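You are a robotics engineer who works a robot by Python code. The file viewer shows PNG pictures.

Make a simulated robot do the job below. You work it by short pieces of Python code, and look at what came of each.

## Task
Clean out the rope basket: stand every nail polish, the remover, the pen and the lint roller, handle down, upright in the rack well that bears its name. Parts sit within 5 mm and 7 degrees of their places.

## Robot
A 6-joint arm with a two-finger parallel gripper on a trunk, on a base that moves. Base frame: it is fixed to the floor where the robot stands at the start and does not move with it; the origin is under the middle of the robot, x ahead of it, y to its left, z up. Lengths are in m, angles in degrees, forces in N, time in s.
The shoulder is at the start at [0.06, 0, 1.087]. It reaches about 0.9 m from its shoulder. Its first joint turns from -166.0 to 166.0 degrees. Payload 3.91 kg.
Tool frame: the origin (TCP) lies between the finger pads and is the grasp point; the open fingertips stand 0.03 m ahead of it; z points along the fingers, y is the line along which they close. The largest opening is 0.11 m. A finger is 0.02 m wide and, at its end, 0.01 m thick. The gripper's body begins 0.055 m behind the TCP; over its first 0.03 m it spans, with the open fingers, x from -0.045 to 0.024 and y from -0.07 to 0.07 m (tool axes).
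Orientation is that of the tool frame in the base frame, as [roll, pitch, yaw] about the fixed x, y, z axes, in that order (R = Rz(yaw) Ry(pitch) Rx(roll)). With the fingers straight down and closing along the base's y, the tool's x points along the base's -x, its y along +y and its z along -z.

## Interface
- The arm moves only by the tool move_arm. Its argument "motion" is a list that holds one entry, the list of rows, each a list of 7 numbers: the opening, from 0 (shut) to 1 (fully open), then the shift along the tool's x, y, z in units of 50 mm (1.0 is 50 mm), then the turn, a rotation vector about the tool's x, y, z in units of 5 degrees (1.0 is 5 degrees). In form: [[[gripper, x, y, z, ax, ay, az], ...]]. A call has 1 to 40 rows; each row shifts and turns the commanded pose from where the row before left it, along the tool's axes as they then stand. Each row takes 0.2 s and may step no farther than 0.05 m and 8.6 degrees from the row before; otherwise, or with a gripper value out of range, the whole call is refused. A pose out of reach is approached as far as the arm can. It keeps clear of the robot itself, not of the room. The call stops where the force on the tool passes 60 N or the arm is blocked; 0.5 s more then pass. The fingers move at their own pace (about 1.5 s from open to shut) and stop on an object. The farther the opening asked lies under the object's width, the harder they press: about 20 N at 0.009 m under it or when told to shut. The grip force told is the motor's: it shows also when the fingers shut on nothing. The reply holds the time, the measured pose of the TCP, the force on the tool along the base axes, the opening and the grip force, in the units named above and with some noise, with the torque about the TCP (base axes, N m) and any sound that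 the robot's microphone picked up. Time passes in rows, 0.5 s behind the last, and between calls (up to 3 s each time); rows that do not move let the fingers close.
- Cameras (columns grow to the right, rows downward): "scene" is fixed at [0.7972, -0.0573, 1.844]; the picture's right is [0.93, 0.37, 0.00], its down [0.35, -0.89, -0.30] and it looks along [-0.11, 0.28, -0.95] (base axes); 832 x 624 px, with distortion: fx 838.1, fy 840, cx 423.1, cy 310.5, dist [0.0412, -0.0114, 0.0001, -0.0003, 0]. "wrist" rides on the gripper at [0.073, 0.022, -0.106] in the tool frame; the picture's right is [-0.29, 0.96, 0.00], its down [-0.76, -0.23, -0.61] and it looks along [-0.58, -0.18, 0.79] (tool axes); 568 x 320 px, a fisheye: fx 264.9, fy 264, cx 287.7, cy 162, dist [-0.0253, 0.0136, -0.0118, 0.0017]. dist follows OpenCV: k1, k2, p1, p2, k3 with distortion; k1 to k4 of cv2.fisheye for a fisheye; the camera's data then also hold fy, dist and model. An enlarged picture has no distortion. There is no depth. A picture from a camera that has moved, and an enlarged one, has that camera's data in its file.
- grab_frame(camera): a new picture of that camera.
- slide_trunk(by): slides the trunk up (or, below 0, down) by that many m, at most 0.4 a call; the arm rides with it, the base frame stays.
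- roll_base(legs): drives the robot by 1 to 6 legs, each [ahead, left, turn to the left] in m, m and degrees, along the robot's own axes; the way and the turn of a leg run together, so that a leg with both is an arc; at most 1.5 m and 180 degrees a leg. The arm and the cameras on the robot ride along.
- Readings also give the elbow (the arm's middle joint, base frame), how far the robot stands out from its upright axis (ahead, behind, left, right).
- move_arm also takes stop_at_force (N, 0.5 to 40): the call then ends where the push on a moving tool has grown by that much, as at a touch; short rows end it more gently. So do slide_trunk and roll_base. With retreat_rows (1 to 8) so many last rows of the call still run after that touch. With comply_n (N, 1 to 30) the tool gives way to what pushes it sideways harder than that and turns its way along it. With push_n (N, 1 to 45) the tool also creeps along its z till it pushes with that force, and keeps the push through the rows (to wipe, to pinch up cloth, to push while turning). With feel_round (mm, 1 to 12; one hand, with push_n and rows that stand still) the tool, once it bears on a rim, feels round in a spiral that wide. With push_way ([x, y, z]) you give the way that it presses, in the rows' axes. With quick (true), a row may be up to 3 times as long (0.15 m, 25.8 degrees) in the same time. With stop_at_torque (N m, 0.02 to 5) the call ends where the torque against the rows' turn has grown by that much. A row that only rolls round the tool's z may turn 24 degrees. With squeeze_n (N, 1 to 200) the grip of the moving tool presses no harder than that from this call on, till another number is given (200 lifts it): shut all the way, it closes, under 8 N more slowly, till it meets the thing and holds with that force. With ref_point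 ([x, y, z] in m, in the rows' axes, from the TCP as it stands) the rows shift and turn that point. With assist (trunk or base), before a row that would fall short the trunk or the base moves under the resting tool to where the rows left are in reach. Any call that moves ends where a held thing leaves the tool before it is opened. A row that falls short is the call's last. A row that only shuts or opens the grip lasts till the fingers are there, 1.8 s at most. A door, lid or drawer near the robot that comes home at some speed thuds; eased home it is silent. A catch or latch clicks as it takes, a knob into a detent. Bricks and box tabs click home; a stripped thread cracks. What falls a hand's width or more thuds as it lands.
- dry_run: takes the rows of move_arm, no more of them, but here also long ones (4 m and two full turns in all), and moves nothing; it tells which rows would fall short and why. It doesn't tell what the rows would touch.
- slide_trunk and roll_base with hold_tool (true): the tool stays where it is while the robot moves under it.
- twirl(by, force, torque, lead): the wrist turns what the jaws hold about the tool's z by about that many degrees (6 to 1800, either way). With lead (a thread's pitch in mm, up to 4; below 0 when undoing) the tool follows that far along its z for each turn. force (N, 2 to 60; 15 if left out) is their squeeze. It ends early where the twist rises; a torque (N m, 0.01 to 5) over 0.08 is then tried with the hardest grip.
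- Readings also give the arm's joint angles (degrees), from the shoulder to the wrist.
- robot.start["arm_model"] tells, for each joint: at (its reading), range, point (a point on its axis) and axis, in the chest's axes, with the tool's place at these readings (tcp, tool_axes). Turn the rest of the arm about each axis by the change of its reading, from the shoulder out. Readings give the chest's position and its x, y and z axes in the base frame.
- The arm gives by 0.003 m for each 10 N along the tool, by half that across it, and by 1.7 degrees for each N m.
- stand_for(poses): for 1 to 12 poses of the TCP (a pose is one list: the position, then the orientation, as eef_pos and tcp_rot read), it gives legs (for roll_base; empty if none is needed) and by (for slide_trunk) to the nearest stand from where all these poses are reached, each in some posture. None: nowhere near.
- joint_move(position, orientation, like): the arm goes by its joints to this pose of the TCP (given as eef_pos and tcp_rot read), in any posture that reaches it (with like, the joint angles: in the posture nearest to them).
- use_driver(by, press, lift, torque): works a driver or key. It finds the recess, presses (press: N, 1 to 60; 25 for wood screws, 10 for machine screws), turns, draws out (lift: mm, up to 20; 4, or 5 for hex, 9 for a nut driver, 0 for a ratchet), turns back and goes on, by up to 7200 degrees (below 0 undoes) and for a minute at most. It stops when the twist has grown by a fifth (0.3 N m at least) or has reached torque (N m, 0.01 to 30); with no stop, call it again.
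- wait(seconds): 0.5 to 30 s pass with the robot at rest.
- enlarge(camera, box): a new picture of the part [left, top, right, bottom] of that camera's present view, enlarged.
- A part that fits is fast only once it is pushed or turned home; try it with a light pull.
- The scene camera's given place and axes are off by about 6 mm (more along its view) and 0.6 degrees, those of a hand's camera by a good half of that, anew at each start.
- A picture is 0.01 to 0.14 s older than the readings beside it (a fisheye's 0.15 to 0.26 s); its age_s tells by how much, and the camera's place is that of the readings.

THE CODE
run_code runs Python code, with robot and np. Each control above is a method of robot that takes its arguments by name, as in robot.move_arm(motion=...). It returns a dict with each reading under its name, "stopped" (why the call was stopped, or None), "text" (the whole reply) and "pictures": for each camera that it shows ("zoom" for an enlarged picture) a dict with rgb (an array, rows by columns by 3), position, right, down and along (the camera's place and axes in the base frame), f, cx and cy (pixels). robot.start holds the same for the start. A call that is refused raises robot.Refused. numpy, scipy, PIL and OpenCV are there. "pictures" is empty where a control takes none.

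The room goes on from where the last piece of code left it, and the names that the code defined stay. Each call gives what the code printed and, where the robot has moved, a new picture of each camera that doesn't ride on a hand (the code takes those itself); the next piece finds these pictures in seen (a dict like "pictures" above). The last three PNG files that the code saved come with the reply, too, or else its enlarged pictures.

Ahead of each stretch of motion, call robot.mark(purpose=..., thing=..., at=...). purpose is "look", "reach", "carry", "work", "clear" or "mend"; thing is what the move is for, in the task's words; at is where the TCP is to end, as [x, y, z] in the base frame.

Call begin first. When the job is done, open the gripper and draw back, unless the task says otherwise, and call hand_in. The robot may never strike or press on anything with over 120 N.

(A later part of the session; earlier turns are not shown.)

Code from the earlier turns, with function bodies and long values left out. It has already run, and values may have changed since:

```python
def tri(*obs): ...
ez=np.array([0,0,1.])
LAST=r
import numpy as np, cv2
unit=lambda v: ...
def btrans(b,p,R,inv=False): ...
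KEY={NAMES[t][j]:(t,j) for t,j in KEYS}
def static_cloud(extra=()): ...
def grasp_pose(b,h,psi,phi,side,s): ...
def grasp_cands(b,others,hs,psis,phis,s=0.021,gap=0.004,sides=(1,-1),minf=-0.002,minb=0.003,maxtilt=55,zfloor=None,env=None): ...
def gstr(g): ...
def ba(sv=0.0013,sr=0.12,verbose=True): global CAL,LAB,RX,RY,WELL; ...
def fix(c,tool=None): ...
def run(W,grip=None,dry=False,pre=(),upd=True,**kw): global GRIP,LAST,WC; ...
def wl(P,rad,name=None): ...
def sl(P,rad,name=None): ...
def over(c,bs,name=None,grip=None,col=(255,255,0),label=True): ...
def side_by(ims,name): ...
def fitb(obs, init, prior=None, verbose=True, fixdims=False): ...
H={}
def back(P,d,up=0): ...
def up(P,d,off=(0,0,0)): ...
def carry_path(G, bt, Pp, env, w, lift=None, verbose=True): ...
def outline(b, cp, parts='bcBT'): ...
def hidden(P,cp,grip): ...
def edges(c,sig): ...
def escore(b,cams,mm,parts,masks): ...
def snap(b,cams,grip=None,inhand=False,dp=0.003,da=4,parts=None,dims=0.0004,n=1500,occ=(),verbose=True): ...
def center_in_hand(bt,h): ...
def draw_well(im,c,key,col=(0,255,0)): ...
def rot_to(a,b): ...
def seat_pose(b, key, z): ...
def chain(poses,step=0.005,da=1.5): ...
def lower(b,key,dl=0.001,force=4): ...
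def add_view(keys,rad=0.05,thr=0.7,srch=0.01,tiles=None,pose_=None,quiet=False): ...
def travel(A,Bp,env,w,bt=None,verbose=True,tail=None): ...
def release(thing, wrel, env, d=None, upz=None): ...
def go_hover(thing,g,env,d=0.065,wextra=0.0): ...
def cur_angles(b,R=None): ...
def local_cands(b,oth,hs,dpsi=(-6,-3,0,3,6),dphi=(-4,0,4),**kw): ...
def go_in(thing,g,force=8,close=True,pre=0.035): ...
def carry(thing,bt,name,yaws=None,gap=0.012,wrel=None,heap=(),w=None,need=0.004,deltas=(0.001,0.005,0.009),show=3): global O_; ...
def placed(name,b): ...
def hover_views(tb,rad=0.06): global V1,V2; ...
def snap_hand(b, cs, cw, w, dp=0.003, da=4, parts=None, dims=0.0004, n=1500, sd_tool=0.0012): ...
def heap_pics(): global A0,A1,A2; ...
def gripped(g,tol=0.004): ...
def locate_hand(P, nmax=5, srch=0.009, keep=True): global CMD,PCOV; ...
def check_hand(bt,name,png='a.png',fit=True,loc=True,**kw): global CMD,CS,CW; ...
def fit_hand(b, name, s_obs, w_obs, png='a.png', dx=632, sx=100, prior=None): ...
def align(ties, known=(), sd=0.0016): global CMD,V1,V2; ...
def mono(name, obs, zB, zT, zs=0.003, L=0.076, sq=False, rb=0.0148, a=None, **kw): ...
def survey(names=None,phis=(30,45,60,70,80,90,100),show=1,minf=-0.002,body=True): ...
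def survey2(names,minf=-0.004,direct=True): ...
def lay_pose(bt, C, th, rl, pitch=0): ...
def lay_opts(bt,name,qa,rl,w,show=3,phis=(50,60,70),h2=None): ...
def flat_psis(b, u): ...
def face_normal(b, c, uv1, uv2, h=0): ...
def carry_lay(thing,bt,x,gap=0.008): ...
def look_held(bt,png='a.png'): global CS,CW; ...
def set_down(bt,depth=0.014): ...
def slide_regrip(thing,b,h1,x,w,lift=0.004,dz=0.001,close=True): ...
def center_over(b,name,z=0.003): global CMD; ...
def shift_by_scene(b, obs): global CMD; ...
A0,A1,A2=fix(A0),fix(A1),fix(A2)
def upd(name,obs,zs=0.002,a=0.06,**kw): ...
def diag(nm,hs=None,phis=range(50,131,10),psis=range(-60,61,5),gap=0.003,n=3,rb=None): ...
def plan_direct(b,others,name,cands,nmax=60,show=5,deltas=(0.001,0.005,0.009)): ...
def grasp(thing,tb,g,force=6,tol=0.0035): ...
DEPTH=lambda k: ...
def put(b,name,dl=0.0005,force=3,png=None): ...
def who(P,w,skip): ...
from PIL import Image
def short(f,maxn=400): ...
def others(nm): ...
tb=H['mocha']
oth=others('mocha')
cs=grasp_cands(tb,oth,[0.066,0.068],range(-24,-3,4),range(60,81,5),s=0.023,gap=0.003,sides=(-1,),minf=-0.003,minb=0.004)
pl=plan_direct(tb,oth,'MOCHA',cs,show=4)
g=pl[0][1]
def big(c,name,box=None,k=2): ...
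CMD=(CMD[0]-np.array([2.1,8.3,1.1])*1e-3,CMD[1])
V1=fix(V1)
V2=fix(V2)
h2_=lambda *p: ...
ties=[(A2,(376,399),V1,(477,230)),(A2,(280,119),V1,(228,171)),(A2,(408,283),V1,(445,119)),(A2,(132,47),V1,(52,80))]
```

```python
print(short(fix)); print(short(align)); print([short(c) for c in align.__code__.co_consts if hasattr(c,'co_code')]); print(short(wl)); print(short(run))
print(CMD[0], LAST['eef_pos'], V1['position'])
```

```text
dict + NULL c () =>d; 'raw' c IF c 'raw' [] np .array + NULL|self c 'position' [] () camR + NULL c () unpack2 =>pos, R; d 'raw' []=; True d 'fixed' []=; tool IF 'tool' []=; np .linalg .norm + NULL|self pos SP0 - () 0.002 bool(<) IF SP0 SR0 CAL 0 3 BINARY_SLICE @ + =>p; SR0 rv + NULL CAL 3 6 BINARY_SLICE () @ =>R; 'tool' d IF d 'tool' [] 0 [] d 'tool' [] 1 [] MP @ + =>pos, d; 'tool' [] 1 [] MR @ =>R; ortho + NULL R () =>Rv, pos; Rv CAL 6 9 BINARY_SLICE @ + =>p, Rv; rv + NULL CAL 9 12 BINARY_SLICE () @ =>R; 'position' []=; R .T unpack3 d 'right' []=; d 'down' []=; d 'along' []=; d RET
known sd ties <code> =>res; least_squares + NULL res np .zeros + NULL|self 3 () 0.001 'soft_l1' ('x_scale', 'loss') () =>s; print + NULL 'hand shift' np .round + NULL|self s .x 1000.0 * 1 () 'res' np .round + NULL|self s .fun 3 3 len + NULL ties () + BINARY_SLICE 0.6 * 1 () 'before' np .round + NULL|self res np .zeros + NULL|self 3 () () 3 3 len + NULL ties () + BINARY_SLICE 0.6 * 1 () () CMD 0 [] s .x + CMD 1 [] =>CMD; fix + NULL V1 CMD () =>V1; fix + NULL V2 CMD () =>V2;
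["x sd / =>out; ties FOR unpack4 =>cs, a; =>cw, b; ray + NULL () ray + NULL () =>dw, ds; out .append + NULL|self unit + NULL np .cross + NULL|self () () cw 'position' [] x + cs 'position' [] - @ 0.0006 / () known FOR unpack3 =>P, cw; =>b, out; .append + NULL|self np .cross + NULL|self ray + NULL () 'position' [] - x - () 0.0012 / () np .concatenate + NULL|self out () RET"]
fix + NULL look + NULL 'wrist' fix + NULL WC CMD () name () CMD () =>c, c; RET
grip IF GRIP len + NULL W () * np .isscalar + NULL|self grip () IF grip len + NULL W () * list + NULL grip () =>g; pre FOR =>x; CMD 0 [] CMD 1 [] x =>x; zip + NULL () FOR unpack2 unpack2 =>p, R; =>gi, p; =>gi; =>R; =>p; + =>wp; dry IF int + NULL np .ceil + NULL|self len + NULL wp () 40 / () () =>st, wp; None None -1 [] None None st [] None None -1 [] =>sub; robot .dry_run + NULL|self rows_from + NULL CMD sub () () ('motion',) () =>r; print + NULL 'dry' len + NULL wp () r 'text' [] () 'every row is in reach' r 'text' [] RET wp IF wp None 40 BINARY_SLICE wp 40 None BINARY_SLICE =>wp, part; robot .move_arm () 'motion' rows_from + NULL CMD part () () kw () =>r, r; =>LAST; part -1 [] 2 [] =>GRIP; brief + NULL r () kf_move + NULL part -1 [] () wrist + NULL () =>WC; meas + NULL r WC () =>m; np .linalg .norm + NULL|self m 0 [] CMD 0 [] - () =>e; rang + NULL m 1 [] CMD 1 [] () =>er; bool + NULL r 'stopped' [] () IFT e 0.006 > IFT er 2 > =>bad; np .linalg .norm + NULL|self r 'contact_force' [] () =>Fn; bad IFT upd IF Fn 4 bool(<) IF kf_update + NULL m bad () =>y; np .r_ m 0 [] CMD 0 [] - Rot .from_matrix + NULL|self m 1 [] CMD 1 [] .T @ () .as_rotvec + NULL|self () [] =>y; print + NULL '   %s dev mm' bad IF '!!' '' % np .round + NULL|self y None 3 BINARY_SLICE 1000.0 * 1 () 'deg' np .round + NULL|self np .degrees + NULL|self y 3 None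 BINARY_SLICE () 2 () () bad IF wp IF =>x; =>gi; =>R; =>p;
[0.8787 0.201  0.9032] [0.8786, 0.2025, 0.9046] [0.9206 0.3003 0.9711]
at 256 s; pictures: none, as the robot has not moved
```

```python
CMD=(CMD[0]-np.array([0.6,-1.8,-0.4])*1e-3,CMD[1]); V1=fix(V1,CMD); V2=fix(V2,CMD)
ties=[(A2,(376,399),V1,(477,230)),(A2,(280,119),V1,(228,171)),(A2,(408,283),V1,(445,119)),(A2,(132,47),V1,(52,80))]
for t in ties: print(tri((t[0],t[1]),(t[2],t[3])))
align(ties)
for t in ties: print(tri((t[0],t[1]),(V1,t[3])))
over(V2,[H[k] for k in('nude','cocoa','plum','slate','cherry','ink','garnet','rust')],'a.png',label=False)
big(np.array(Image.open('a.png')),'a.png')
```

```text
(array([0.9002, 0.1397, 0.82  ]), [0.9, 0.9])
(array([0.8663, 0.181 , 0.8301]), [0.1, 0.1])
(array([0.9002, 0.1637, 0.8149]), [0.1, 0.1])
(array([0.8364, 0.1901, 0.8031]), [0.1, 0.1])
hand shift [0.5 0.3 0.2] res [ 1.4 -0.4 -0.2  0. ] before [ 1.8 -0.2  0.2  0.2]
(array([0.9004, 0.1397, 0.8199]), [0.7, 0.7])
(array([0.8664, 0.181 , 0.8298]), [0.2, 0.2])
(array([0.9004, 0.1637, 0.8147]), [0.1, 0.1])
(array([0.8365, 0.1901, 0.8027]), [0.0, 0.0])
at 256 s; pictures: a.png
```

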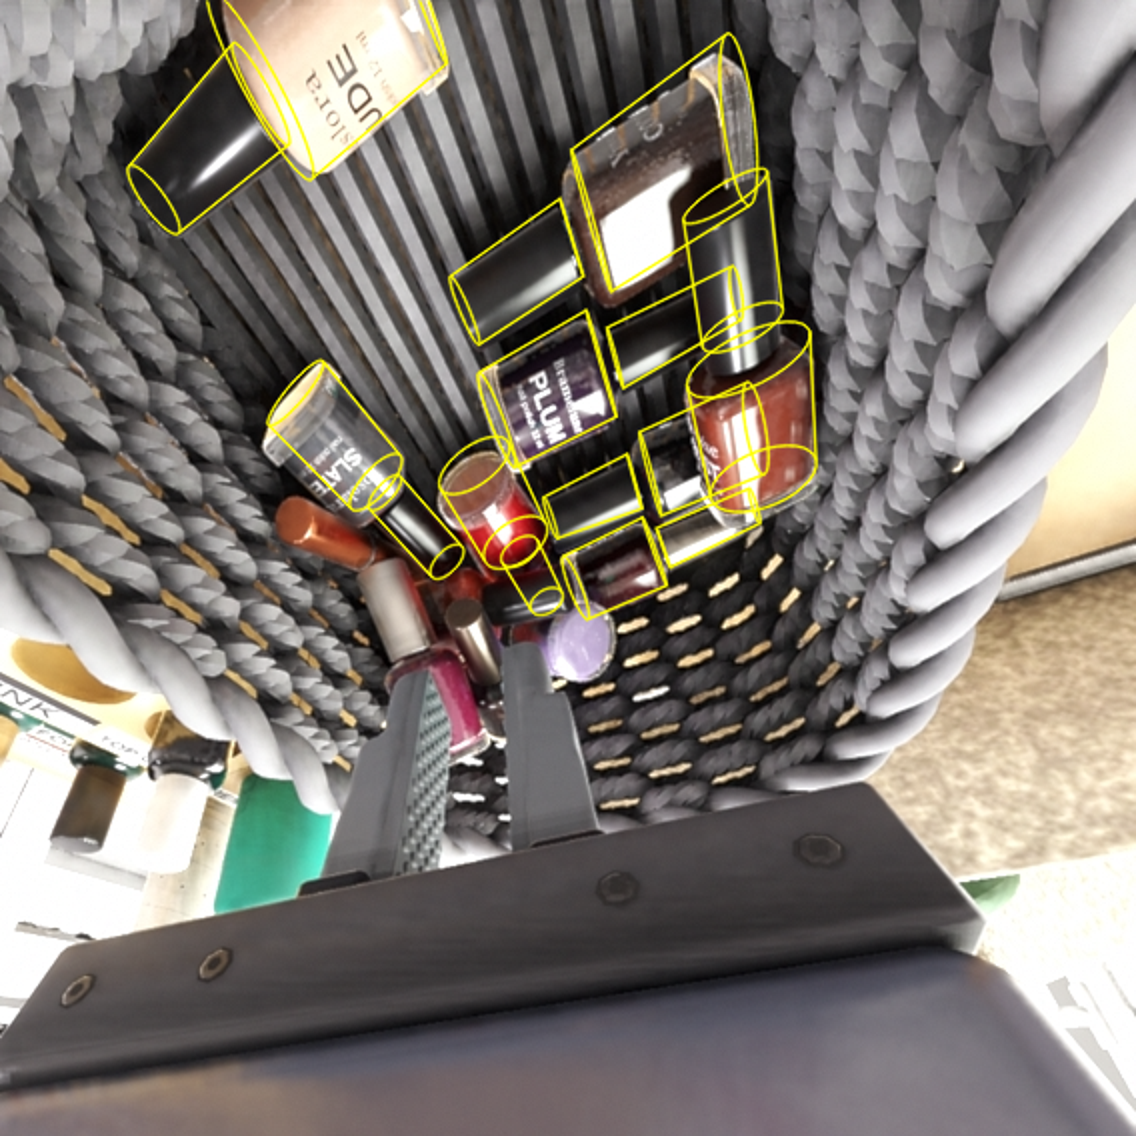

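```python
def O(c,t,*p,k=2): return (c,t)+tuple((x/k,y/k) for x,y in p)
H['mocha']=fitb([O(A2,'c1',(497,207),(620,265)),O(A2,'cs',(440,305),(410,365),(570,400),(490,580)),O(A2,'c0a',(470,605),(400,568)),O(A2,'b0',(100,850),(358,1005)),
   O(V1,'c1a',(380,350),(535,335),(460,280),(455,413)),O(V1,'cs',(420,468),(478,600),(598,450)),O(V1,'c0a',(545,647),(605,633))],H['mocha'],dict(a=0.2,L=0.002))
H['berry']=fitb([O(A2,'b0a',(52,510),(361,530),(200,665),(90,610),(310,630)),O(A2,'bs',(392,350),(75,340)),O(A2,'c1a',(265,8),(180,50),(345,55)),O(A2,'cs',(158,150),(358,170)),
   O(V1,'c1',(8,195),(200,118)),O(V1,'c0',(152,548),(345,468)),O(V1,'bs',(470,620),(520,790),(135,665)),O(V1,'b0a',(562,895),(400,982))],H['berry'],dict(a=0.2,L=0.002))
H['coral']=fitb([O(A2,'c1',(828,485),(800,655)),O(A2,'cs',(570,420),(750,457),(500,597),(640,625)),O(V1,'c1',(870,138),(905,338)),O(V1,'c0',(545,222),(590,398)),O(V1,'bs',(440,155),(300,202))],H['coral'],dict(a=0.2,L=0.002))
H['lilac']=fitb([O(A2,'b0a',(843,850),(730,633),(780,960),(820,730)),O(A2,'bs',(530,680),(620,660),(520,995),(680,965)),O(V1,'b0a',(1093,440),(985,295),(945,628),(1055,570),(1065,340)),O(V1,'bs',(830,607))],H['lilac'],dict(a=0.2,L=0.002,rb=0.0005))
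tb=H['mocha']; oth=others('mocha')
cs=grasp_cands(tb,oth,[0.064,0.066,0.068],range(-24,13,4),range(60,86,5),s=0.023,gap=0.003,sides=(-1,),minf=-0.003,minb=0.004)
pl=plan_direct(tb,oth,'MOCHA',cs,show=4)
g=pl[0][1]
print(who((g['p'],g['R']),g['w'],'mocha'))
L4=[H[k] for k in('mocha','berry','coral','lilac')]
side_by([over(V1,L4,label=False,grip=(g['p'],g['R'],g['w'])),over(A2,L4,label=False,grip=(g['p'],g['R'],g['w']))[:,:600]],'a.png')
```

```text
mocha B[0.8586 0.1094 0.8221] T[0.8663 0.1809 0.8302] elev6 L72.4 rb15.0 hb36.0 rc8.3/6.7 hc38.1 cost 4.5 sdB [0.5 1.  1.9] sda [0.6 2. ]
berry B[0.8428 0.1372 0.858 ] T[0.8367 0.1903 0.8028] elev-46 L76.8 rb14.5 hb36.0 rc9.6/9.4 hc43.8 cost 6.4 sdB [0.3 0.4 0.5] sda [0.3 0.7]
coral B[0.8292 0.155  0.7954] T[0.9002 0.1636 0.8145] elev15 L74.1 rb16.2 hb36.0 rc8.8/8.5 hc41.4 cost 3.5 sdB [1.9 1.2 1.9] sda [1.2 1.8]
lilac B[0.9018 0.1398 0.8212] T[0.8521 0.1158 0.7762] elev-39 L71.2 rb15.0 hb36.0 rc8.5/8.5 hc38.0 cost 5.2 sdB [0.4 0.3 0.4] sda [1.2 2. ]
18.4 h68 psi-12 phi60 side-1 tilt26 w21 fs15.0 fo-1.0 db13.8 q[-7, 76, 39, -21, 82, 105] sc7.3 || yaw120 dl1 df15.0 db15.0 wd0.55 q[4, 66, 66, 46, 91, 37] sc12.5
17.8 h68 psi-16 phi60 side-1 tilt28 w21 fs15.0 fo-1.4 db13.8 q[-7, 79, 33, -20, 88, 102] sc6.7 || yaw120 dl1 df15.0 db15.0 wd0.55 q[4, 66, 66, 46, 91, 37] sc12.5
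17.7 h68 psi-8 phi60 side-1 tilt25 w21 fs15.0 fo-1.6 db13.5 q[-8, 74, 44, -22, 76, 109] sc6.7 || yaw120 dl1 df15.0 db15.0 wd0.55 q[4, 66, 66, 46, 91, 37] sc12.5
17.4 h68 psi-12 phi65 side-1 tilt22 w21 fs15.0 fo-1.3 db15.0 q[-6, 75, 40, -16, 80, 103] sc7.1 || yaw70 dl1 df15.0 db15.0 wd0.38 q[9, 56, 102, 89, 63, 24] sc12.5
({'berry': -1.0, 'coral': 3.6}, array([15. , 13.8]))
at 256 s; pictures: a.png
```

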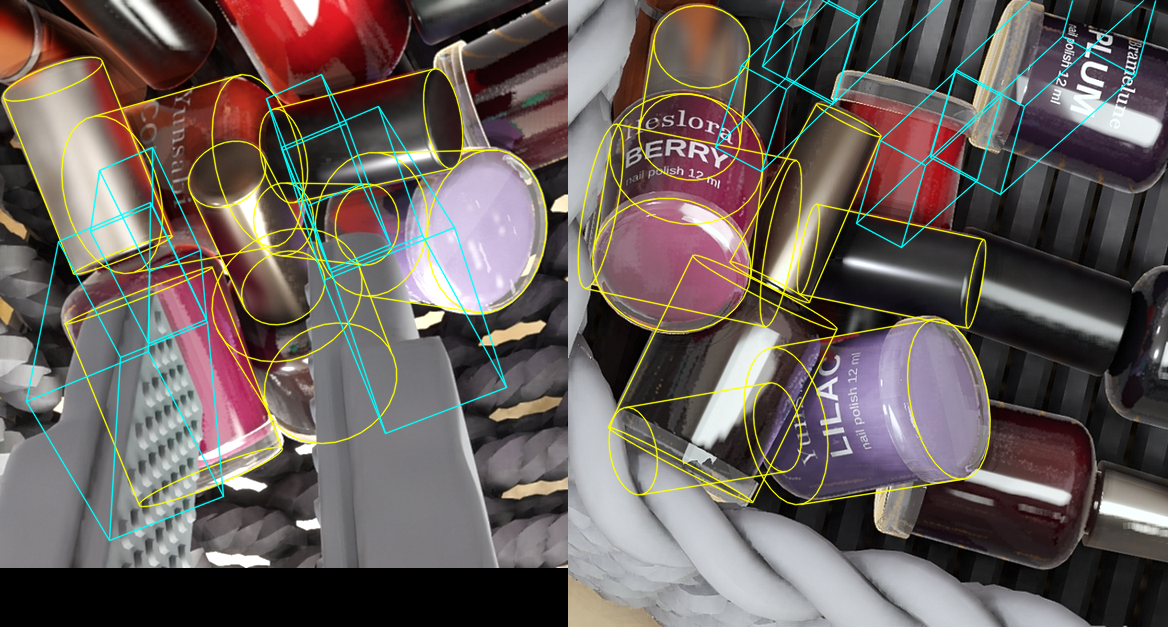

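```python
print(short(carry)); print(short(carry_path))
cs=grasp_cands(tb,oth,[0.067],(-14,-12,-10),(62,65),s=0.023,gap=0.0025,sides=(-1,),minf=-0.003,minb=0.004)
g=cs[0]; print(gstr(g))
bt=grasp('MOCHA nail polish',tb,g)
if bt is not None: b=look_held(bt)
```

```text
KEY name [] =>key; static_cloud + NULL EXTRA () =>env, w; IF LAST 'width' [] 0.001 + w =>w; place_opts + NULL wrel IF w 0.007 + wrel env ik + NULL CMD () ('qref', 'need', 'deltas') () =>os_; yaws IF os_ FOR =>o, yaws; 0 [] o 'yaw' [] bool(<=) IF yaws 1 [] bool(<=) IFT o =>os_; =>o; os_ None show BINARY_SLICE FOR =>o; print + NULL pstr + NULL o () () os_ IFT print + NULL 'no placing' () os_ 0 [] =>O_; =>o; over_well + NULL gap 0.012 + () =>Pp; carry_path + NULL CMD bt Pp lift ('lift',) () unpack2 =>W; =>Q; run + NULL W True ('dry',) () IFT robot .mark + NULL|self 'carry' 'p' [] .tolist + NULL|self () ('purpose', 'thing', 'at') () (0.006, 0.01, 0.012, 0.012) FOR =>d; up + NULL Pp d neg () =>tail; =>d; run + NULL W tail + () RET =>o; =>d;
lift IF lift_pose + NULL () lift =>Lf; None =>best; ik + NULL Lf () ik + NULL Pp () =>qb, qa; ('m', 'j') FOR =>mode; (0.0, 0.025, 0.05, 0.08, 0.11) FOR =>hv; (0.5, 0.3, 0.7) FOR =>rot_t; up + NULL Pp 0.035 () =>Pu; fkw + NULL qa - rot_t * + () 1 [] =>Rm, Lf; 0 [] Pu 0 [] + 2 / =>pm; max + NULL Lf 0 [] 2 [] Pu 0 [] 2 [] () hv + pm 2 []=; ik + NULL pm Rm () IF ('l',) + pm + Pp ('l',) + =>keys; path + NULL keys () unpack2 =>W; =>Q; int + NULL len + NULL Q () 0.14 * () =>s0; int + NULL len + NULL Q () 0.93 * () =>s1; check + NULL Q s0 s1 BINARY_SLICE bt 8 False ('every', 'verbose') () unpack2 =>wr; =>bad; min + NULL min + NULL wr () 0.012 () 1000 * bad 5 * - len + NULL W () 0.25 * - =>sc; best IF sc best 0 [] bool(>) IF sc W Q =>best; min + NULL wr () 0.012 bool(>=) IFT bad IF verbose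 IF print + NULL 'rows' len + NULL best 1 [] () ' ' ('end',) () check + NULL best 2 [] bt () best 1 [] best 2 [] RET AssertionError IF
h67 psi-14 phi62 side-1 tilt25 w20 fs15.0 fo-1.2 db15.0 q[-6, 77, 37, -19, 84, 103] sc7.1
t 259.0 stop: stopped in row 12: the force on the tool changed by as much as was asked; the commanded pose now lies on the row's line, as far along as the tool got | p [0.8705, 0.1883, 0.8637] F [0.2, 0.6, -0.1] w 0.0194 gf 0.2 q [-7, 75, 38, -18, 85, 103] cz 1.0873
    stopped in row 12: the force on the tool changed by as much as was asked; the commanded pose now lies on the row's line, as far along as the tool got
   !! dev mm [-0.8  4.  13.2] deg [-0.09 -0.26 -0.25]
short by 13.1 mm
at 259 s; pictures: scene
```

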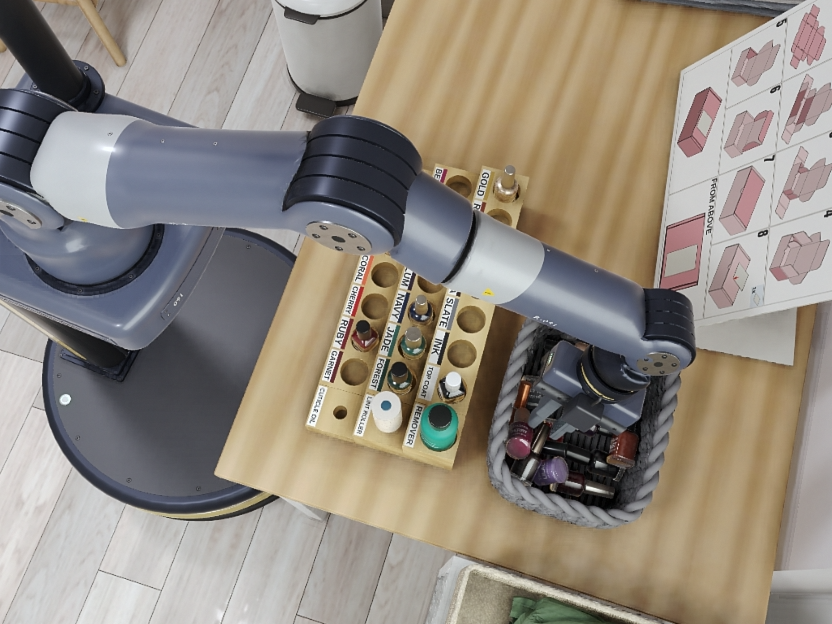

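```python
M=tb['B']+tb['a']*0.06
CS=sl(M,0.05); CW=wl(M,0.05)
side_by([over(CS,L4[:2],label=False,grip=(CMD[0],CMD[1],LAST['width']))[:,100:732],over(CW,L4[:2],label=False)],'a.png')
big(CW,'b.png')
print(who(CMD,LAST['width'],'xx'))
```

```text
({'berry': 0.4, 'mocha': 1.3}, array([15., 15.]))
at 259 s; pictures: a.png, b.png
```

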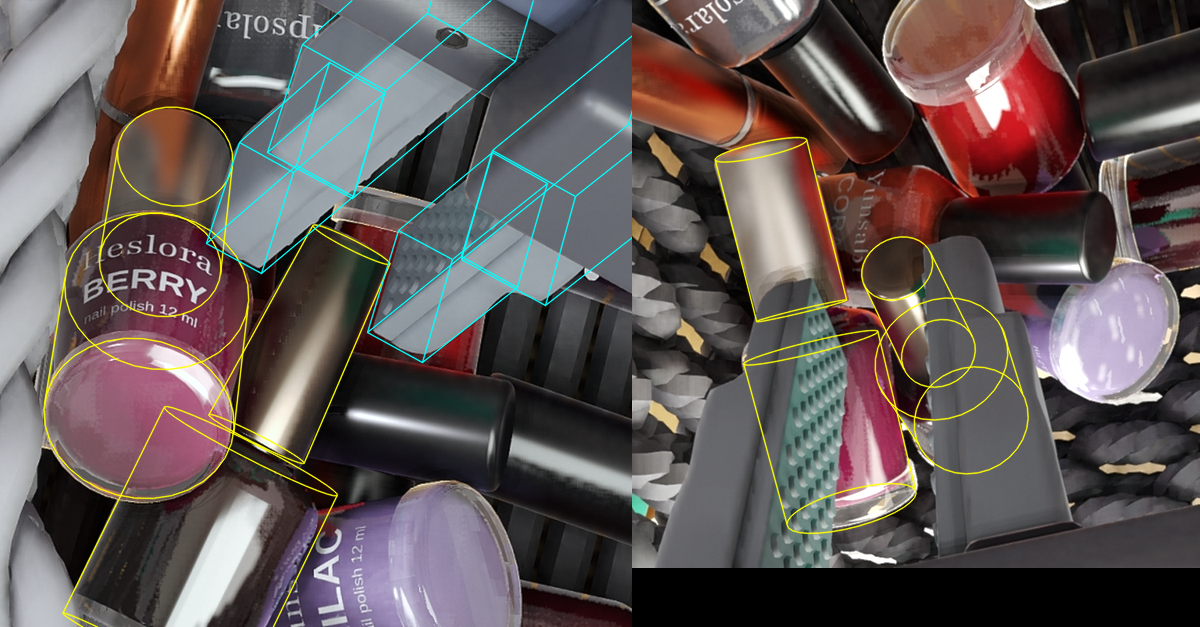

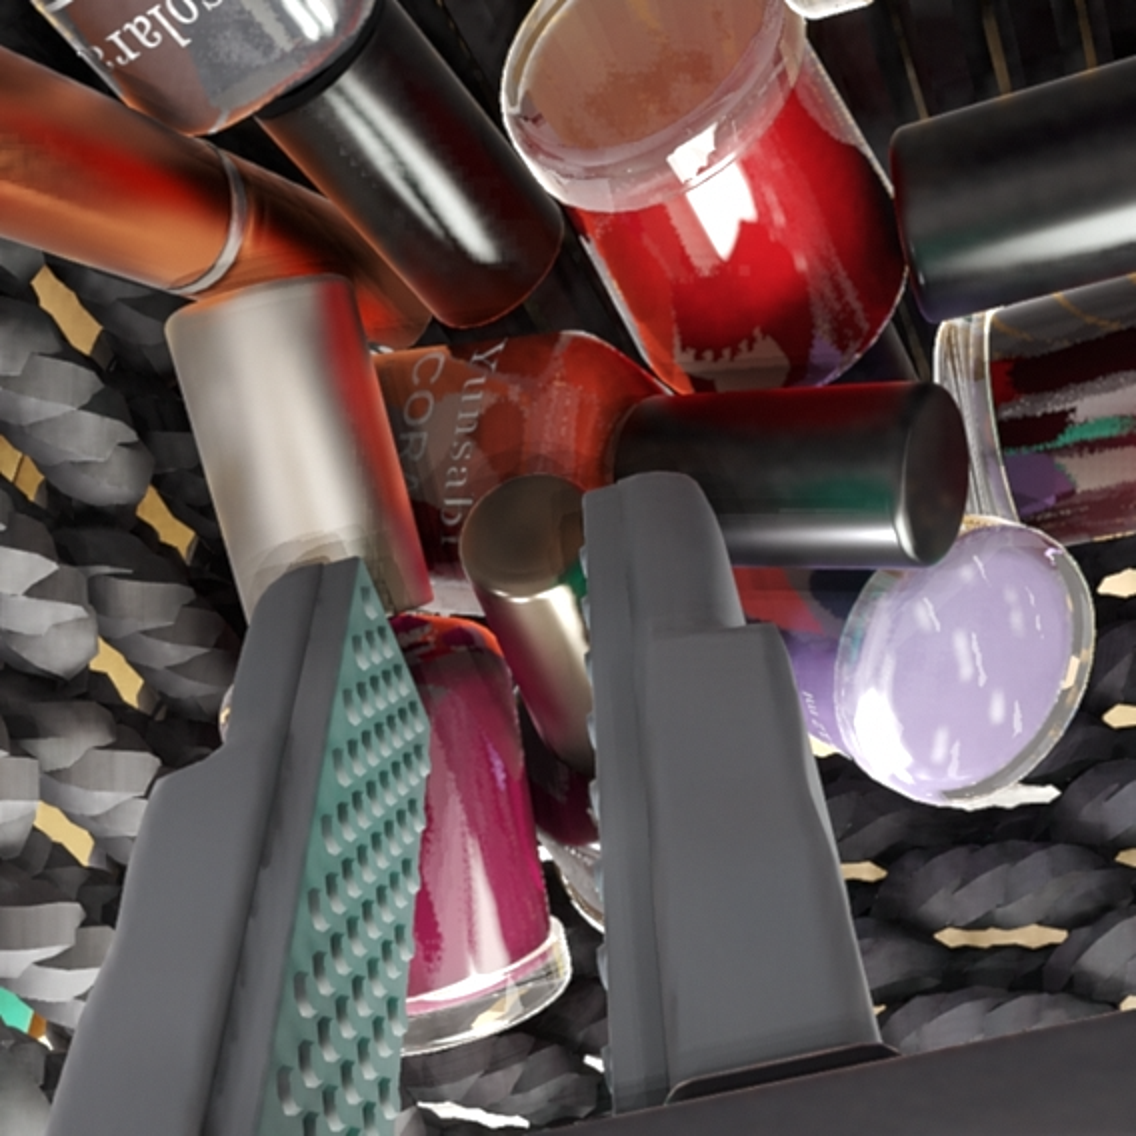

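```python
print(short(who))
H['berry']=dict(H['berry'],hb=0.038)
res=[]
for h in (0.067,0.069,0.071):
  for psi in (-26,-20,-14,-8):
    for phi in (56,62,70,78):
      for s in (0.023,0.025):
        p,R=grasp_pose(tb,h,psi,phi,-1,s)
        for dy in (0,0.001):
          w=0.0178
          P=(p+R[:,1]*dy,R)
          m=9;mm=9
          for d in (0,0.004,0.008,0.012):
            d_,_=who((P[0]-R[:,2]*d,R),w,'xx')
            mm=min(mm,d_.get('mocha',9)); m=min([m]+[v for k,v in d_.items() if k!='mocha'])
          res.append((round(min(m,mm+1.5),1),m,mm,h,psi,phi,s,dy))
res.sort(reverse=True)
for r_ in res[:14]: print(r_)
print([r_ for r_ in res if r_[3]==0.069][:4])
```

```text
H .items + NULL|self () FOR unpack2 =>k, v; bool(!=) IFT k round + NULL gclear + NULL P w bcloud + NULL v () .astype + NULL|self 'f4' () () () 0 [] 1000.0 * 1 () =>d; =>k; =>v; d .items + NULL|self () FOR unpack2 =>k, v; v 8 bool(<) IFT =>v; =>k; np .round + NULL|self np .array + NULL|self gclear + NULL P w basket_cloud + NULL BK () () () () 1000.0 * 1 () RET =>v; =>k; =>v; =>k;
(0.6, 0.6, 0.7, 0.071, -14, 70, 0.025, 0.001)
(0.5, 0.5, 1.8, 0.071, -8, 56, 0.025, 0)
(0.5, 0.5, 0.8, 0.071, -8, 56, 0.025, 0.001)
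(0.5, 0.5, 0.7, 0.071, -14, 78, 0.025, 0.001)
(0.5, 0.5, 0.7, 0.071, -14, 62, 0.025, 0.001)
(0.5, 0.5, 0.7, 0.071, -14, 62, 0.023, 0.001)
(0.4, 0.4, 1.8, 0.071, -8, 56, 0.023, 0)
(0.4, 0.4, 0.8, 0.071, -8, 62, 0.025, 0.001)
(0.4, 0.4, 0.8, 0.071, -8, 56, 0.023, 0.001)
(0.3, 0.3, 1.8, 0.071, -8, 62, 0.025, 0)
(0.3, 0.3, 0.8, 0.071, -14, 56, 0.025, 0.001)
(0.3, 0.3, 0.7, 0.071, -14, 56, 0.023, 0.001)
(0.2, 0.2, 0.8, 0.071, -8, 70, 0.025, 0.001)
(0.1, 0.1, 1.9, 0.071, -26, 56, 0.025, 0)
[(-0.5, -0.5, 0.8, 0.069, -8, 62, 0.025, 0.001), (-0.5, -0.5, 0.8, 0.069, -8, 56, 0.025, 0.001), (-0.6, -0.6, 0.8, 0.069, -8, 62, 0.023, 0.001), (-0.6, -0.6, 0.7, 0.069, -8, 56, 0.023, 0.001)]
at 259 s; pictures: none, as the robot has not moved
```

```python
p,R=grasp_pose(tb,0.072,-13,62,-1,0.023); P=(p+R[:,1]*0.0022,R)
print(who(P,0.0195,'xx'))
P0=back(P,0.014)
print(np.round((P0[0]-CMD[0])@R*1e3,1))
robot.mark(purpose='reach',thing='MOCHA nail polish',at=P[0].tolist())
ok=run(chain([P0,P],0.004),0.0195/0.11,stop_at_force=6,upd=False)
print('short',(P[0]-CMD[0])@R[:,2]*1e3)
CS=sl(M,0.05); CW=wl(M,0.05)
side_by([over(CS,L4[:1],label=False,grip=(CMD[0],CMD[1],LAST['width']))[:,100:732],over(CW,L4[:1],label=False)],'a.png')
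```

```text
({'berry': 1.1, 'mocha': 0.3, 'coral': 3.8}, array([15., 15.]))
[ 5.4  5.9 -3.2]
t 260.8 stop: None | p [0.8754, 0.1882, 0.8491] F [-0.1, 1.2, 0.9] w 0.0193 gf 0.1 q [-7, 77, 37, -18, 84, 103] cz 1.0874
    dev mm [ 0.5 -0.6 -1.7] deg [0.16 0.49 0.26]
short 0.0
at 261 s; pictures: scene, a.png
```

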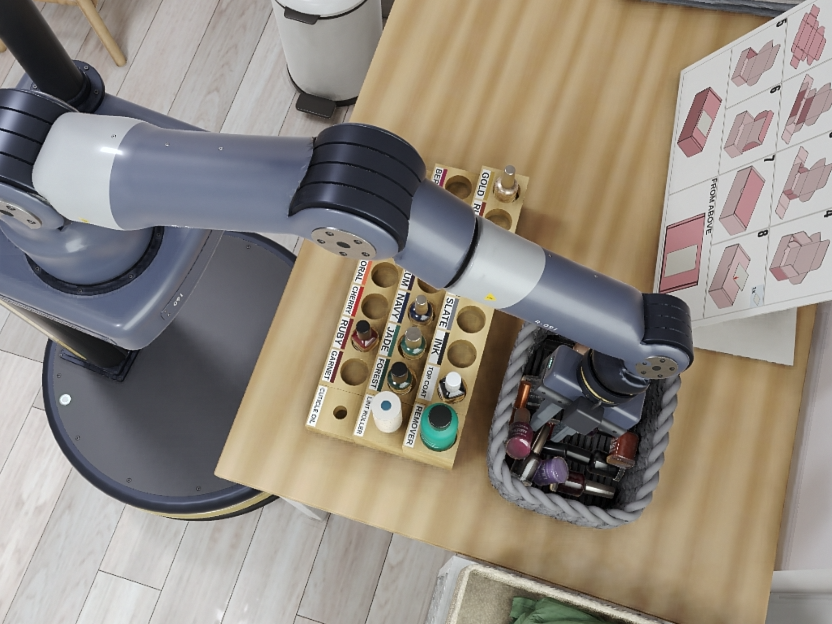

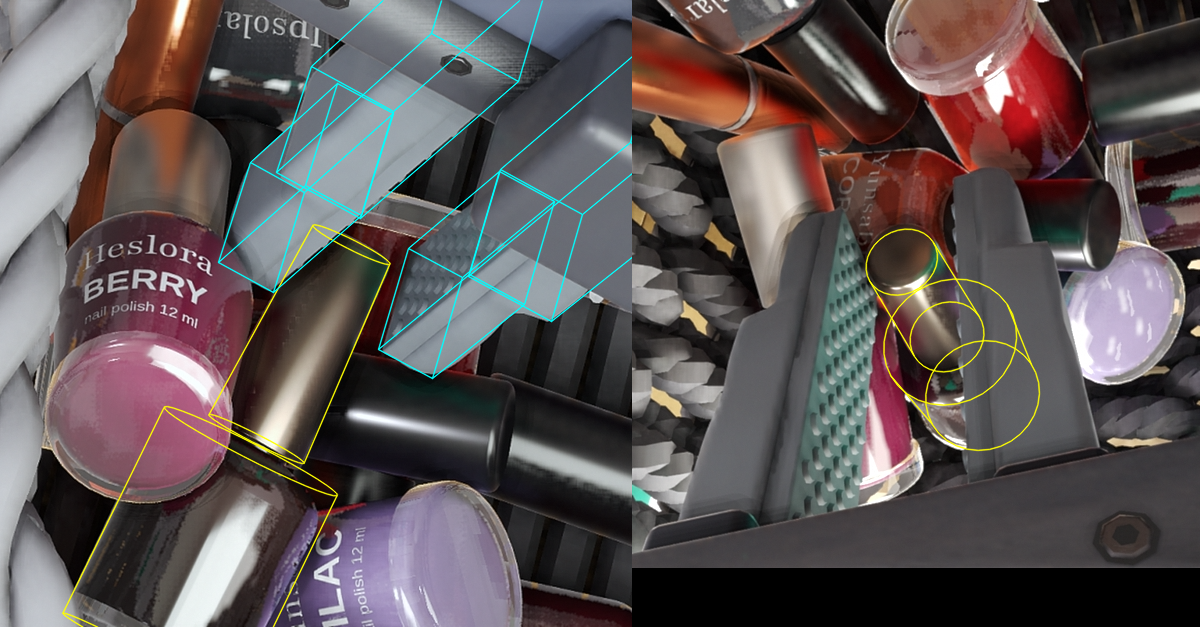

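```python
run([CMD],0.0,upd=False)
if 0.011<LAST['width']<0.017:
    bt=center_in_hand(btrans(tb,*CMD,inv=True),0.067)
    H.pop('mocha')
    carry('MOCHA nail polish',bt,'MOCHA',gap=0.010,yaws=(-50,-20),lift=up(CMD,0.075,off=(0.04,0.025,0)))
    b=check_hand(bt,'MOCHA',fit=False)
    heap_pics()
```

```text
t 261.7 stop: None | p [0.8744, 0.1884, 0.8493] F [-1.5, 0.7, 0.2] w 0.0137 gf 20.4 q [-7, 77, 37, -19, 84, 104] cz 1.0874
    mean force: [-0.56, -0.39, -0.13]
    dev mm [ 0.1 -0.6 -1.3] deg [0.   0.21 0.05]
yaw-22 dl1 df15.0 db15.0 wd0.33 q[-39, 51, 112, -110, 55, -18] sc10.1
yaw-30 dl1 df15.0 db15.0 wd0.36 q[-40, 52, 108, -98, 57, -23] sc10.0
yaw-38 dl1 df15.0 db15.0 wd0.38 q[-41, 54, 103, -88, 60, -27] sc9.9
rows 33 clear finger 15.0@0.00 body 15.0@0.00 held 7.0@0.00 arm 102.8@0.00 badq 0
dry 33 every row is in reach
t 269.2 stop: None | p [0.7133, 0.3224, 0.9399] F [-0.8, 0.4, -1.0] w 0.0131 gf 19.6 q [-38, 46, 113, -107, 53, -23] cz 1.0866
    dev mm [ 0.8 -0.7  1.6] deg [0.03 0.15 0.08]
labels 8 cost 0.5 hand-cmd [-1.5  0.5  0.1] hand-meas [-1.6  0.5 -0. ] sd [0.4 0.3 0.6]
foot off well [-1.  -0.1 11.5] lean 0.2
at 269 s; pictures: scene, a.png, b.png, c.png
```

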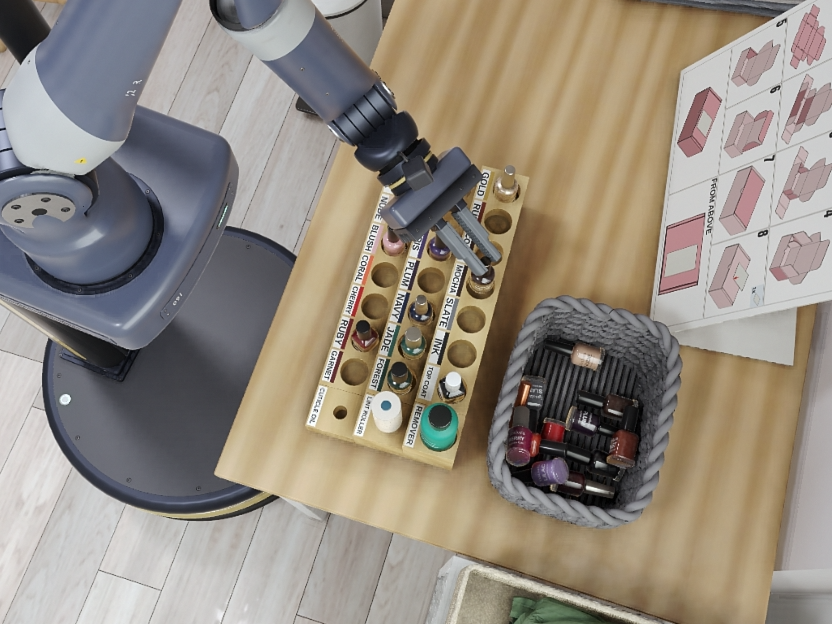

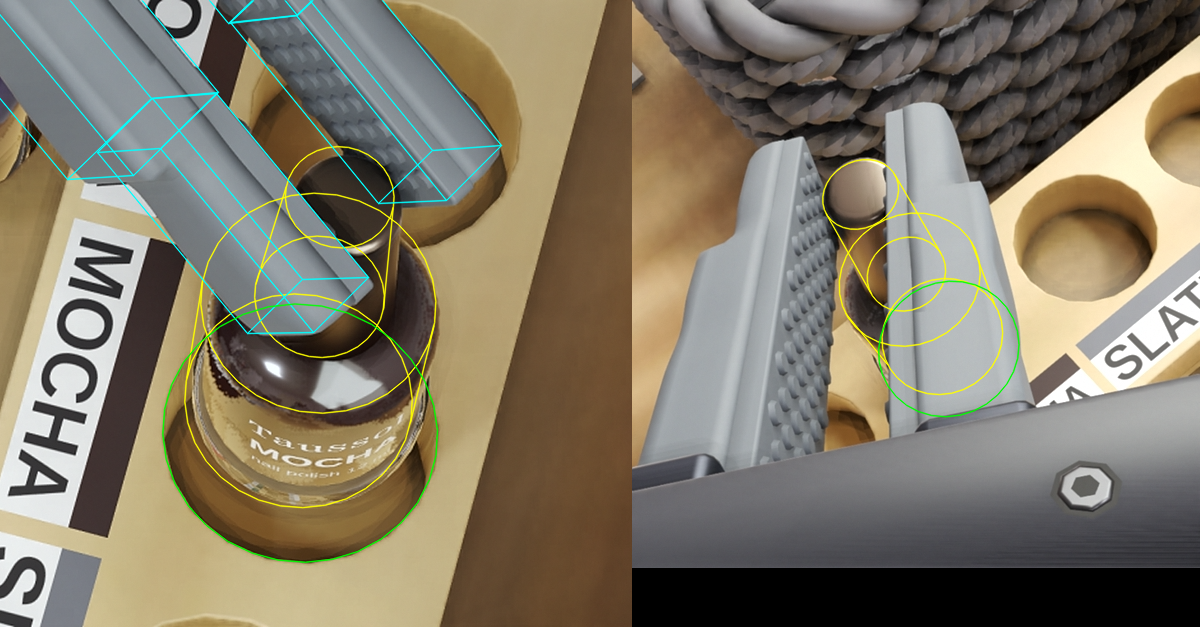

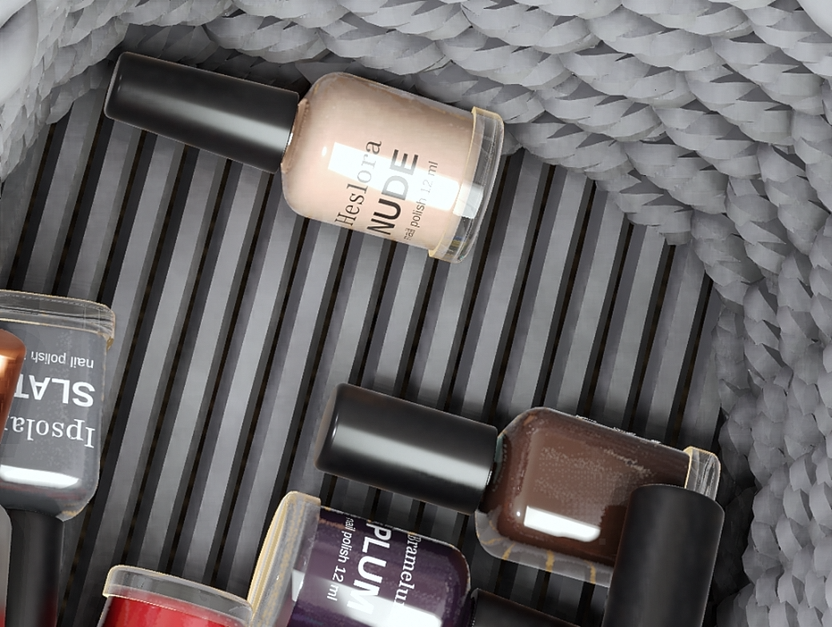

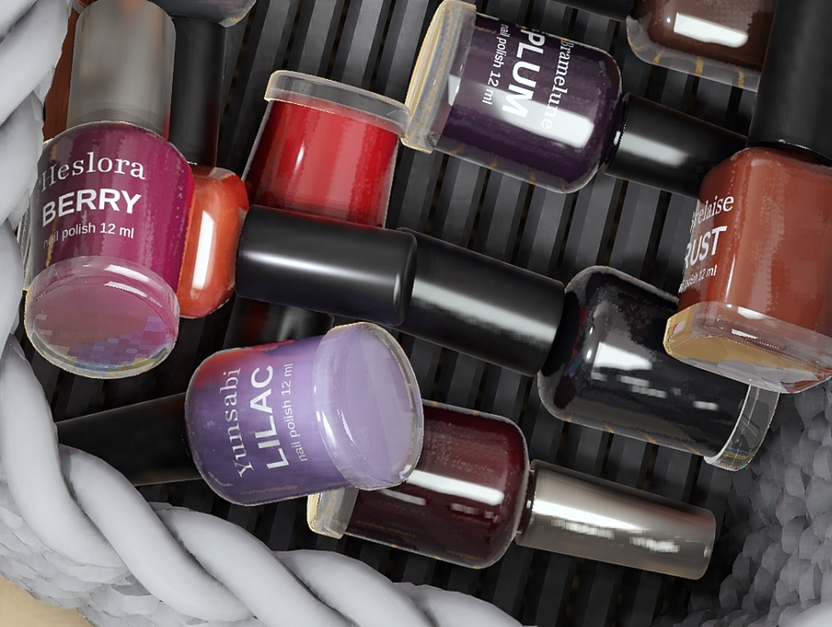

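```python
b['sq']=False
b=fit_hand(b,'MOCHA',[('c1a',(343,151),(395,200),(303,175),(352,251)),('b0a',(310,505),(232,477),(388,478),(427,405),(192,395)),('bs',(436,330),(207,320)),('cs',(397,280))],
   [('c1a',(827,195),(860,160),(858,227),(880,166)),('bs',(846,295),(878,355))],prior=dict(rb=0.0006,L=0.002))
```

```text
mocha B[0.7313 0.3146 0.8571] T[0.7308 0.3142 0.9278] elev89 L70.7 rb14.8 hb36.0 rc9.1/6.4 hc38.6 cost 9.9 sdB [0.3 0.5 1.8] sda [0.4 0.4]
foot off well [ 0.3  0.1 12.2] lean 0.5
at 269 s; pictures: a.png
```

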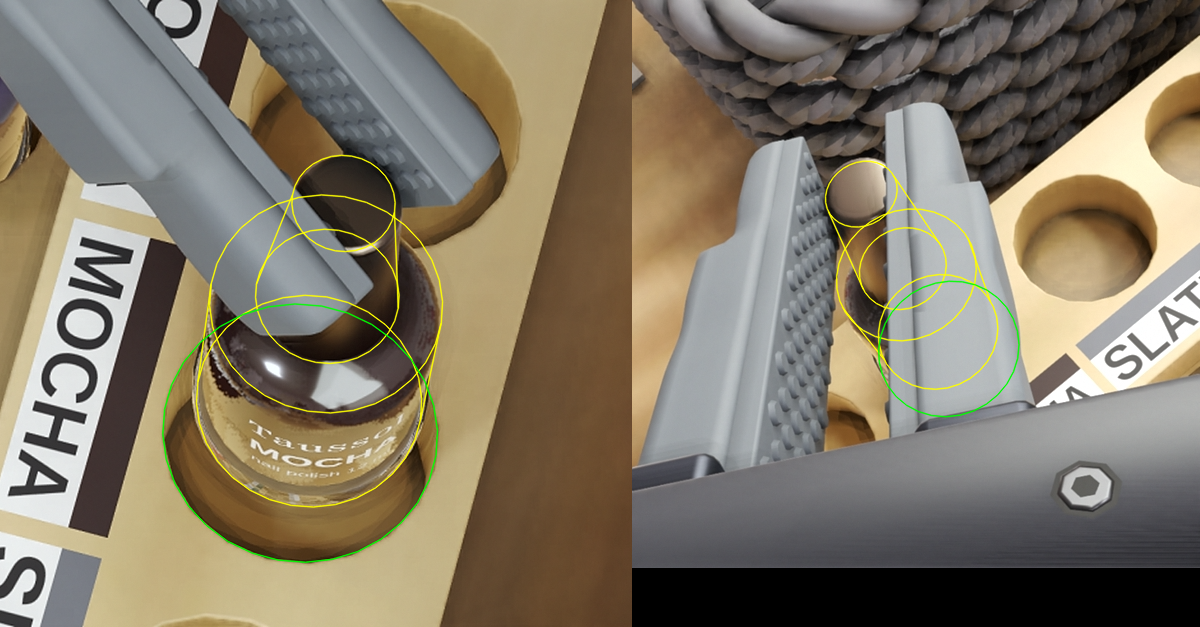

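```python
r=put(b,'MOCHA',dl=0.0005)
bb=H['berry']
H['berry']=fitb([(A2,'b0a',(24,310),(178,325),(100,379),(50,360),(155,362)),(A2,'bs',(188,200),(33,190)),(A2,'c1a',(125,-3),(80,15),(172,20)),(A2,'cs',(69,100),(170,110)),(A2,'c0',(67,130),(168,138))],
    dict(bb,B=np.array([.842,.135,.84]),a=unit(np.array([-.08,.85,-.5]))),dict(L=0.0005,rb=0.0002,rc=0.0002,rc2=0.0002,a=0.2,z=(0.832,0.004)))
H['lilac']=fitb([(A2,'b0a',(423,425),(365,322),(385,487),(410,365)),(A2,'bs',(240,349),(300,338),(260,503),(330,490)),(A2,'cs',(80,416),(170,395),(150,483),(190,480))],H['lilac'],dict(L=0.001,rb=0.0003,a=0.1,z=(0.808,0.002)))
over(A2,list(H.values()),'b.png')
S=survey2(['berry','lilac','coral','ink','garnet','cherry'])
```

```text
t 270.5 stop: stopped in row 4: the force on the tool changed by as much as was asked; the commanded pose now lies on the row's line, as far along as the tool got | p [0.7144, 0.3244, 0.9312] F [-0.1, -0.3, -1.0] w 0.0131 gf 20.0 q [-39, 47, 112, -107, 53, -22] cz 1.0865
    stopped in row 4: the force on the tool changed by as much as was asked; the commanded pose now lies on the row's line, as far along as the tool got
   !! dev mm [ 2.4  1.2 20.9] deg [0.1  0.08 0.12]
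foot [2.3 1.4 3.4]
berry B[0.8467 0.1296 0.8425] T[0.8344 0.1932 0.8013] elev-32 L76.8 rb14.5 hb38.1 rc9.7/9.4 hc48.4 cost 2.9 sdB [0.4 0.8 4.1] sda [0.4 1. ]
lilac B[0.9015 0.1386 0.8205] T[0.8554 0.1172 0.7705] elev-45 L71.2 rb14.8 hb35.9 rc8.6/7.1 hc38.0 cost 4.0 sdB [1.6 1.1 2.9] sda [1.  7.5]
== berry elev -32
== lilac elev -45
== coral elev 15
   cap 13 h53 psi30 phi70 side-1 tilt29 w24 fs15.0 fo-3.6 db15.0 q[-8, 76, 46, -30, 70, -157] sc4.2 | minphi h53 psi30 phi60 side1 tilt31 w24 fs15.0 fo-3.6 db15.0 q[-7, 83, 30, -26, 86, 18] sc4.1
   body 2 h30 psi10 phi60 side1 tilt18 w38 fs15.0 fo-3.3 db15.0 q[-2, 76, 41, -10, 77, 2] sc4.8 | minphi h30 psi10 phi60 side1 tilt18 w38 fs15.0 fo-3.3 db15.0 q[-2, 76, 41, -10, 77, 2] sc4.8
   direct 10.7 h53 psi40 phi70 side-1 tilt38 w24 fs15.0 fo-3.5 db9.1 q[-11, 79, 42, -38, 76, -149] sc4.0 || yaw-20 dl1 df8.1 db15.0 wd0.22 q[-58, 73, 122, -107, 74, 15] sc11.5
== ink elev 0
   cap 7 h66 psi-10 phi100 side-1 tilt14 w24 fs15.0 fo-0.9 db9.3 q[-3, 85, 26, -10, 79, 3] sc7.8 | minphi h54 psi0 phi90 side-1 tilt0 w25 fs15.0 fo-1.9 db8.1 q[1, 79, 38, 0, 63, -5] sc6.4
   body 1 h30 psi0 phi80 side-1 tilt10 w36 fs15.0 fo-2.4 db2.3 q[1, 77, 44, 1, 50, -5] sc1.5 | minphi h30 psi0 phi80 side-1 tilt10 w36 fs15.0 fo-2.4 db2.3 q[1, 77, 44, 1, 50, -5] sc1.5
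   direct no direct plan of 8
== garnet elev -0
== cherry elev 0
at 271 s; pictures: scene, a.png, b.png
```

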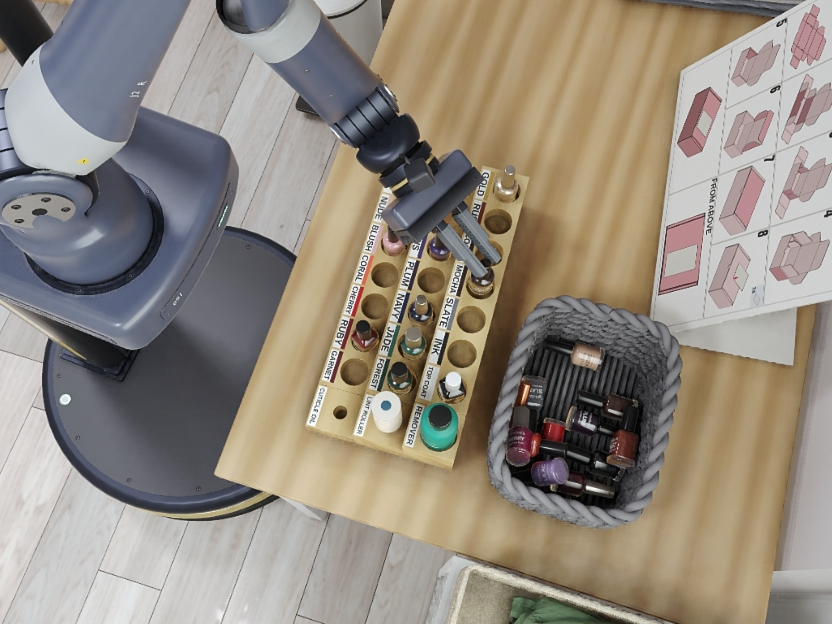

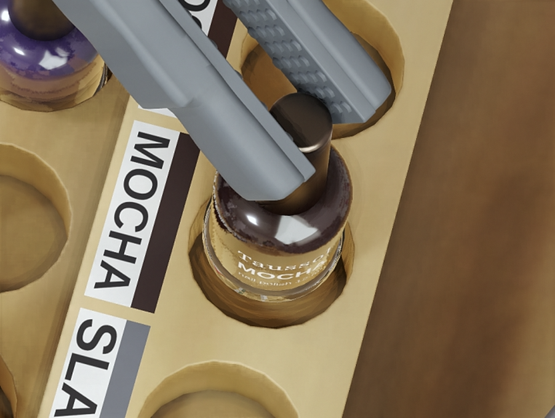

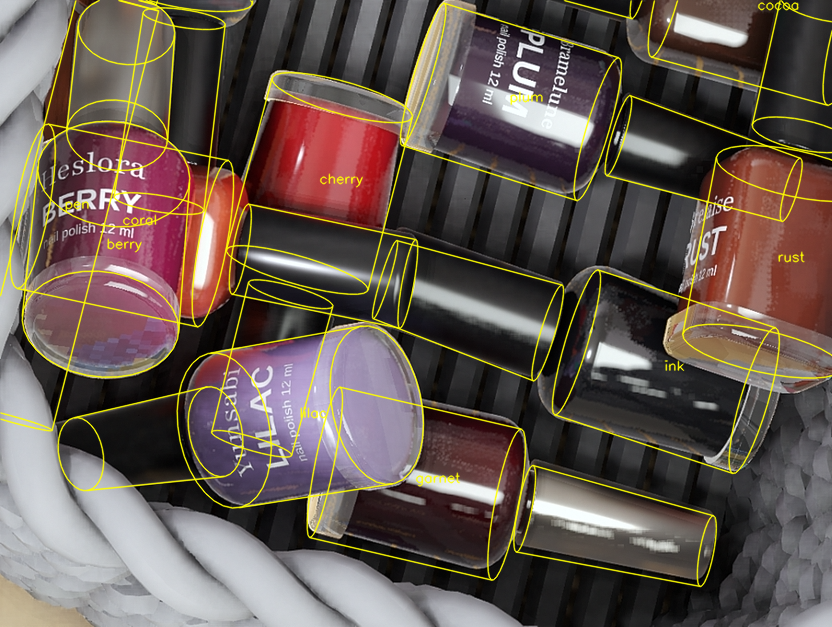

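```python
bt=btrans(b,*CMD,inv=True) if False else None
print(short(lower)); print(short(center_over)); print(short(shift_by_scene))
CS=sl(WELL[KEY['MOCHA']]+ez*0.012,0.03)
Image.fromarray(draw_well(CS['rgb'].copy(),CS,KEY['MOCHA'])).save('a.png')
print(type(r), r if not isinstance(r,dict) else r.keys())
```

```text
b 'B' [] WELL key [] - 2 [] =>h; seat_pose + NULL min + NULL 0.005 max + NULL h 0.001 - 0.004 () () () =>A; seat_pose + NULL dl DEPTH + NULL key () - () =>Bp; run + NULL chain + NULL A up + NULL A -0.002 () Bp () force False ('stop_at_force', 'upd') () RET
KEY name [] =>key; btrans + NULL b CMD () 'inv' True () =>bt; seat_pose + NULL z () =>A; chain + NULL up + NULL A 0.002 () A 0.004 () =>W; run + NULL -1 [] + False ('upd',) () locate_hand + NULL WELL key [] () btrans + NULL bt CMD () () =>b; print + NULL 'foot off well' np .round + NULL|self b 'B' [] WELL key [] - 1000.0 * 1 () 'lean %.1f' np .degrees + NULL|self np .arccos + NULL|self b 'a' [] 2 [] () () % () b RET
fitb + NULL dict + NULL 0.002 b 'B' [] b 'a' [] b 'hb' [] * 2 / + 2 [] 0.0002 ('a', 'z') () True False ('fixdims', 'verbose') () =>c, c; 'B' [] b 'B' [] - =>d; 0 d 2 []=; CMD 0 [] d + CMD 1 [] =>CMD; dict + NULL b () =>b, b; 'B' [] d + b 'B' []=; print + NULL 'shift' np .round + NULL|self d 1000.0 * 1 () () b RET
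<class 'tuple'> (np.False_, {'B': array([-0.0625, -0.0007,  0.0575]), 'a': array([ 0.8796,  0.009 , -0.4757]), 'L': np.float64(0.07065013899335697), 'rb': np.float64(0.014841238959749873), 'hb': np.float64(0.036), 'rc': np.float64(0.009118106618565432), 'rc2': np.float64(0.006362081977049642), 'hc': np.float64(0.038595260854847845), 'name': 'mocha', 'sq': False, 'hg': 0.067})
at 271 s; pictures: a.png
```

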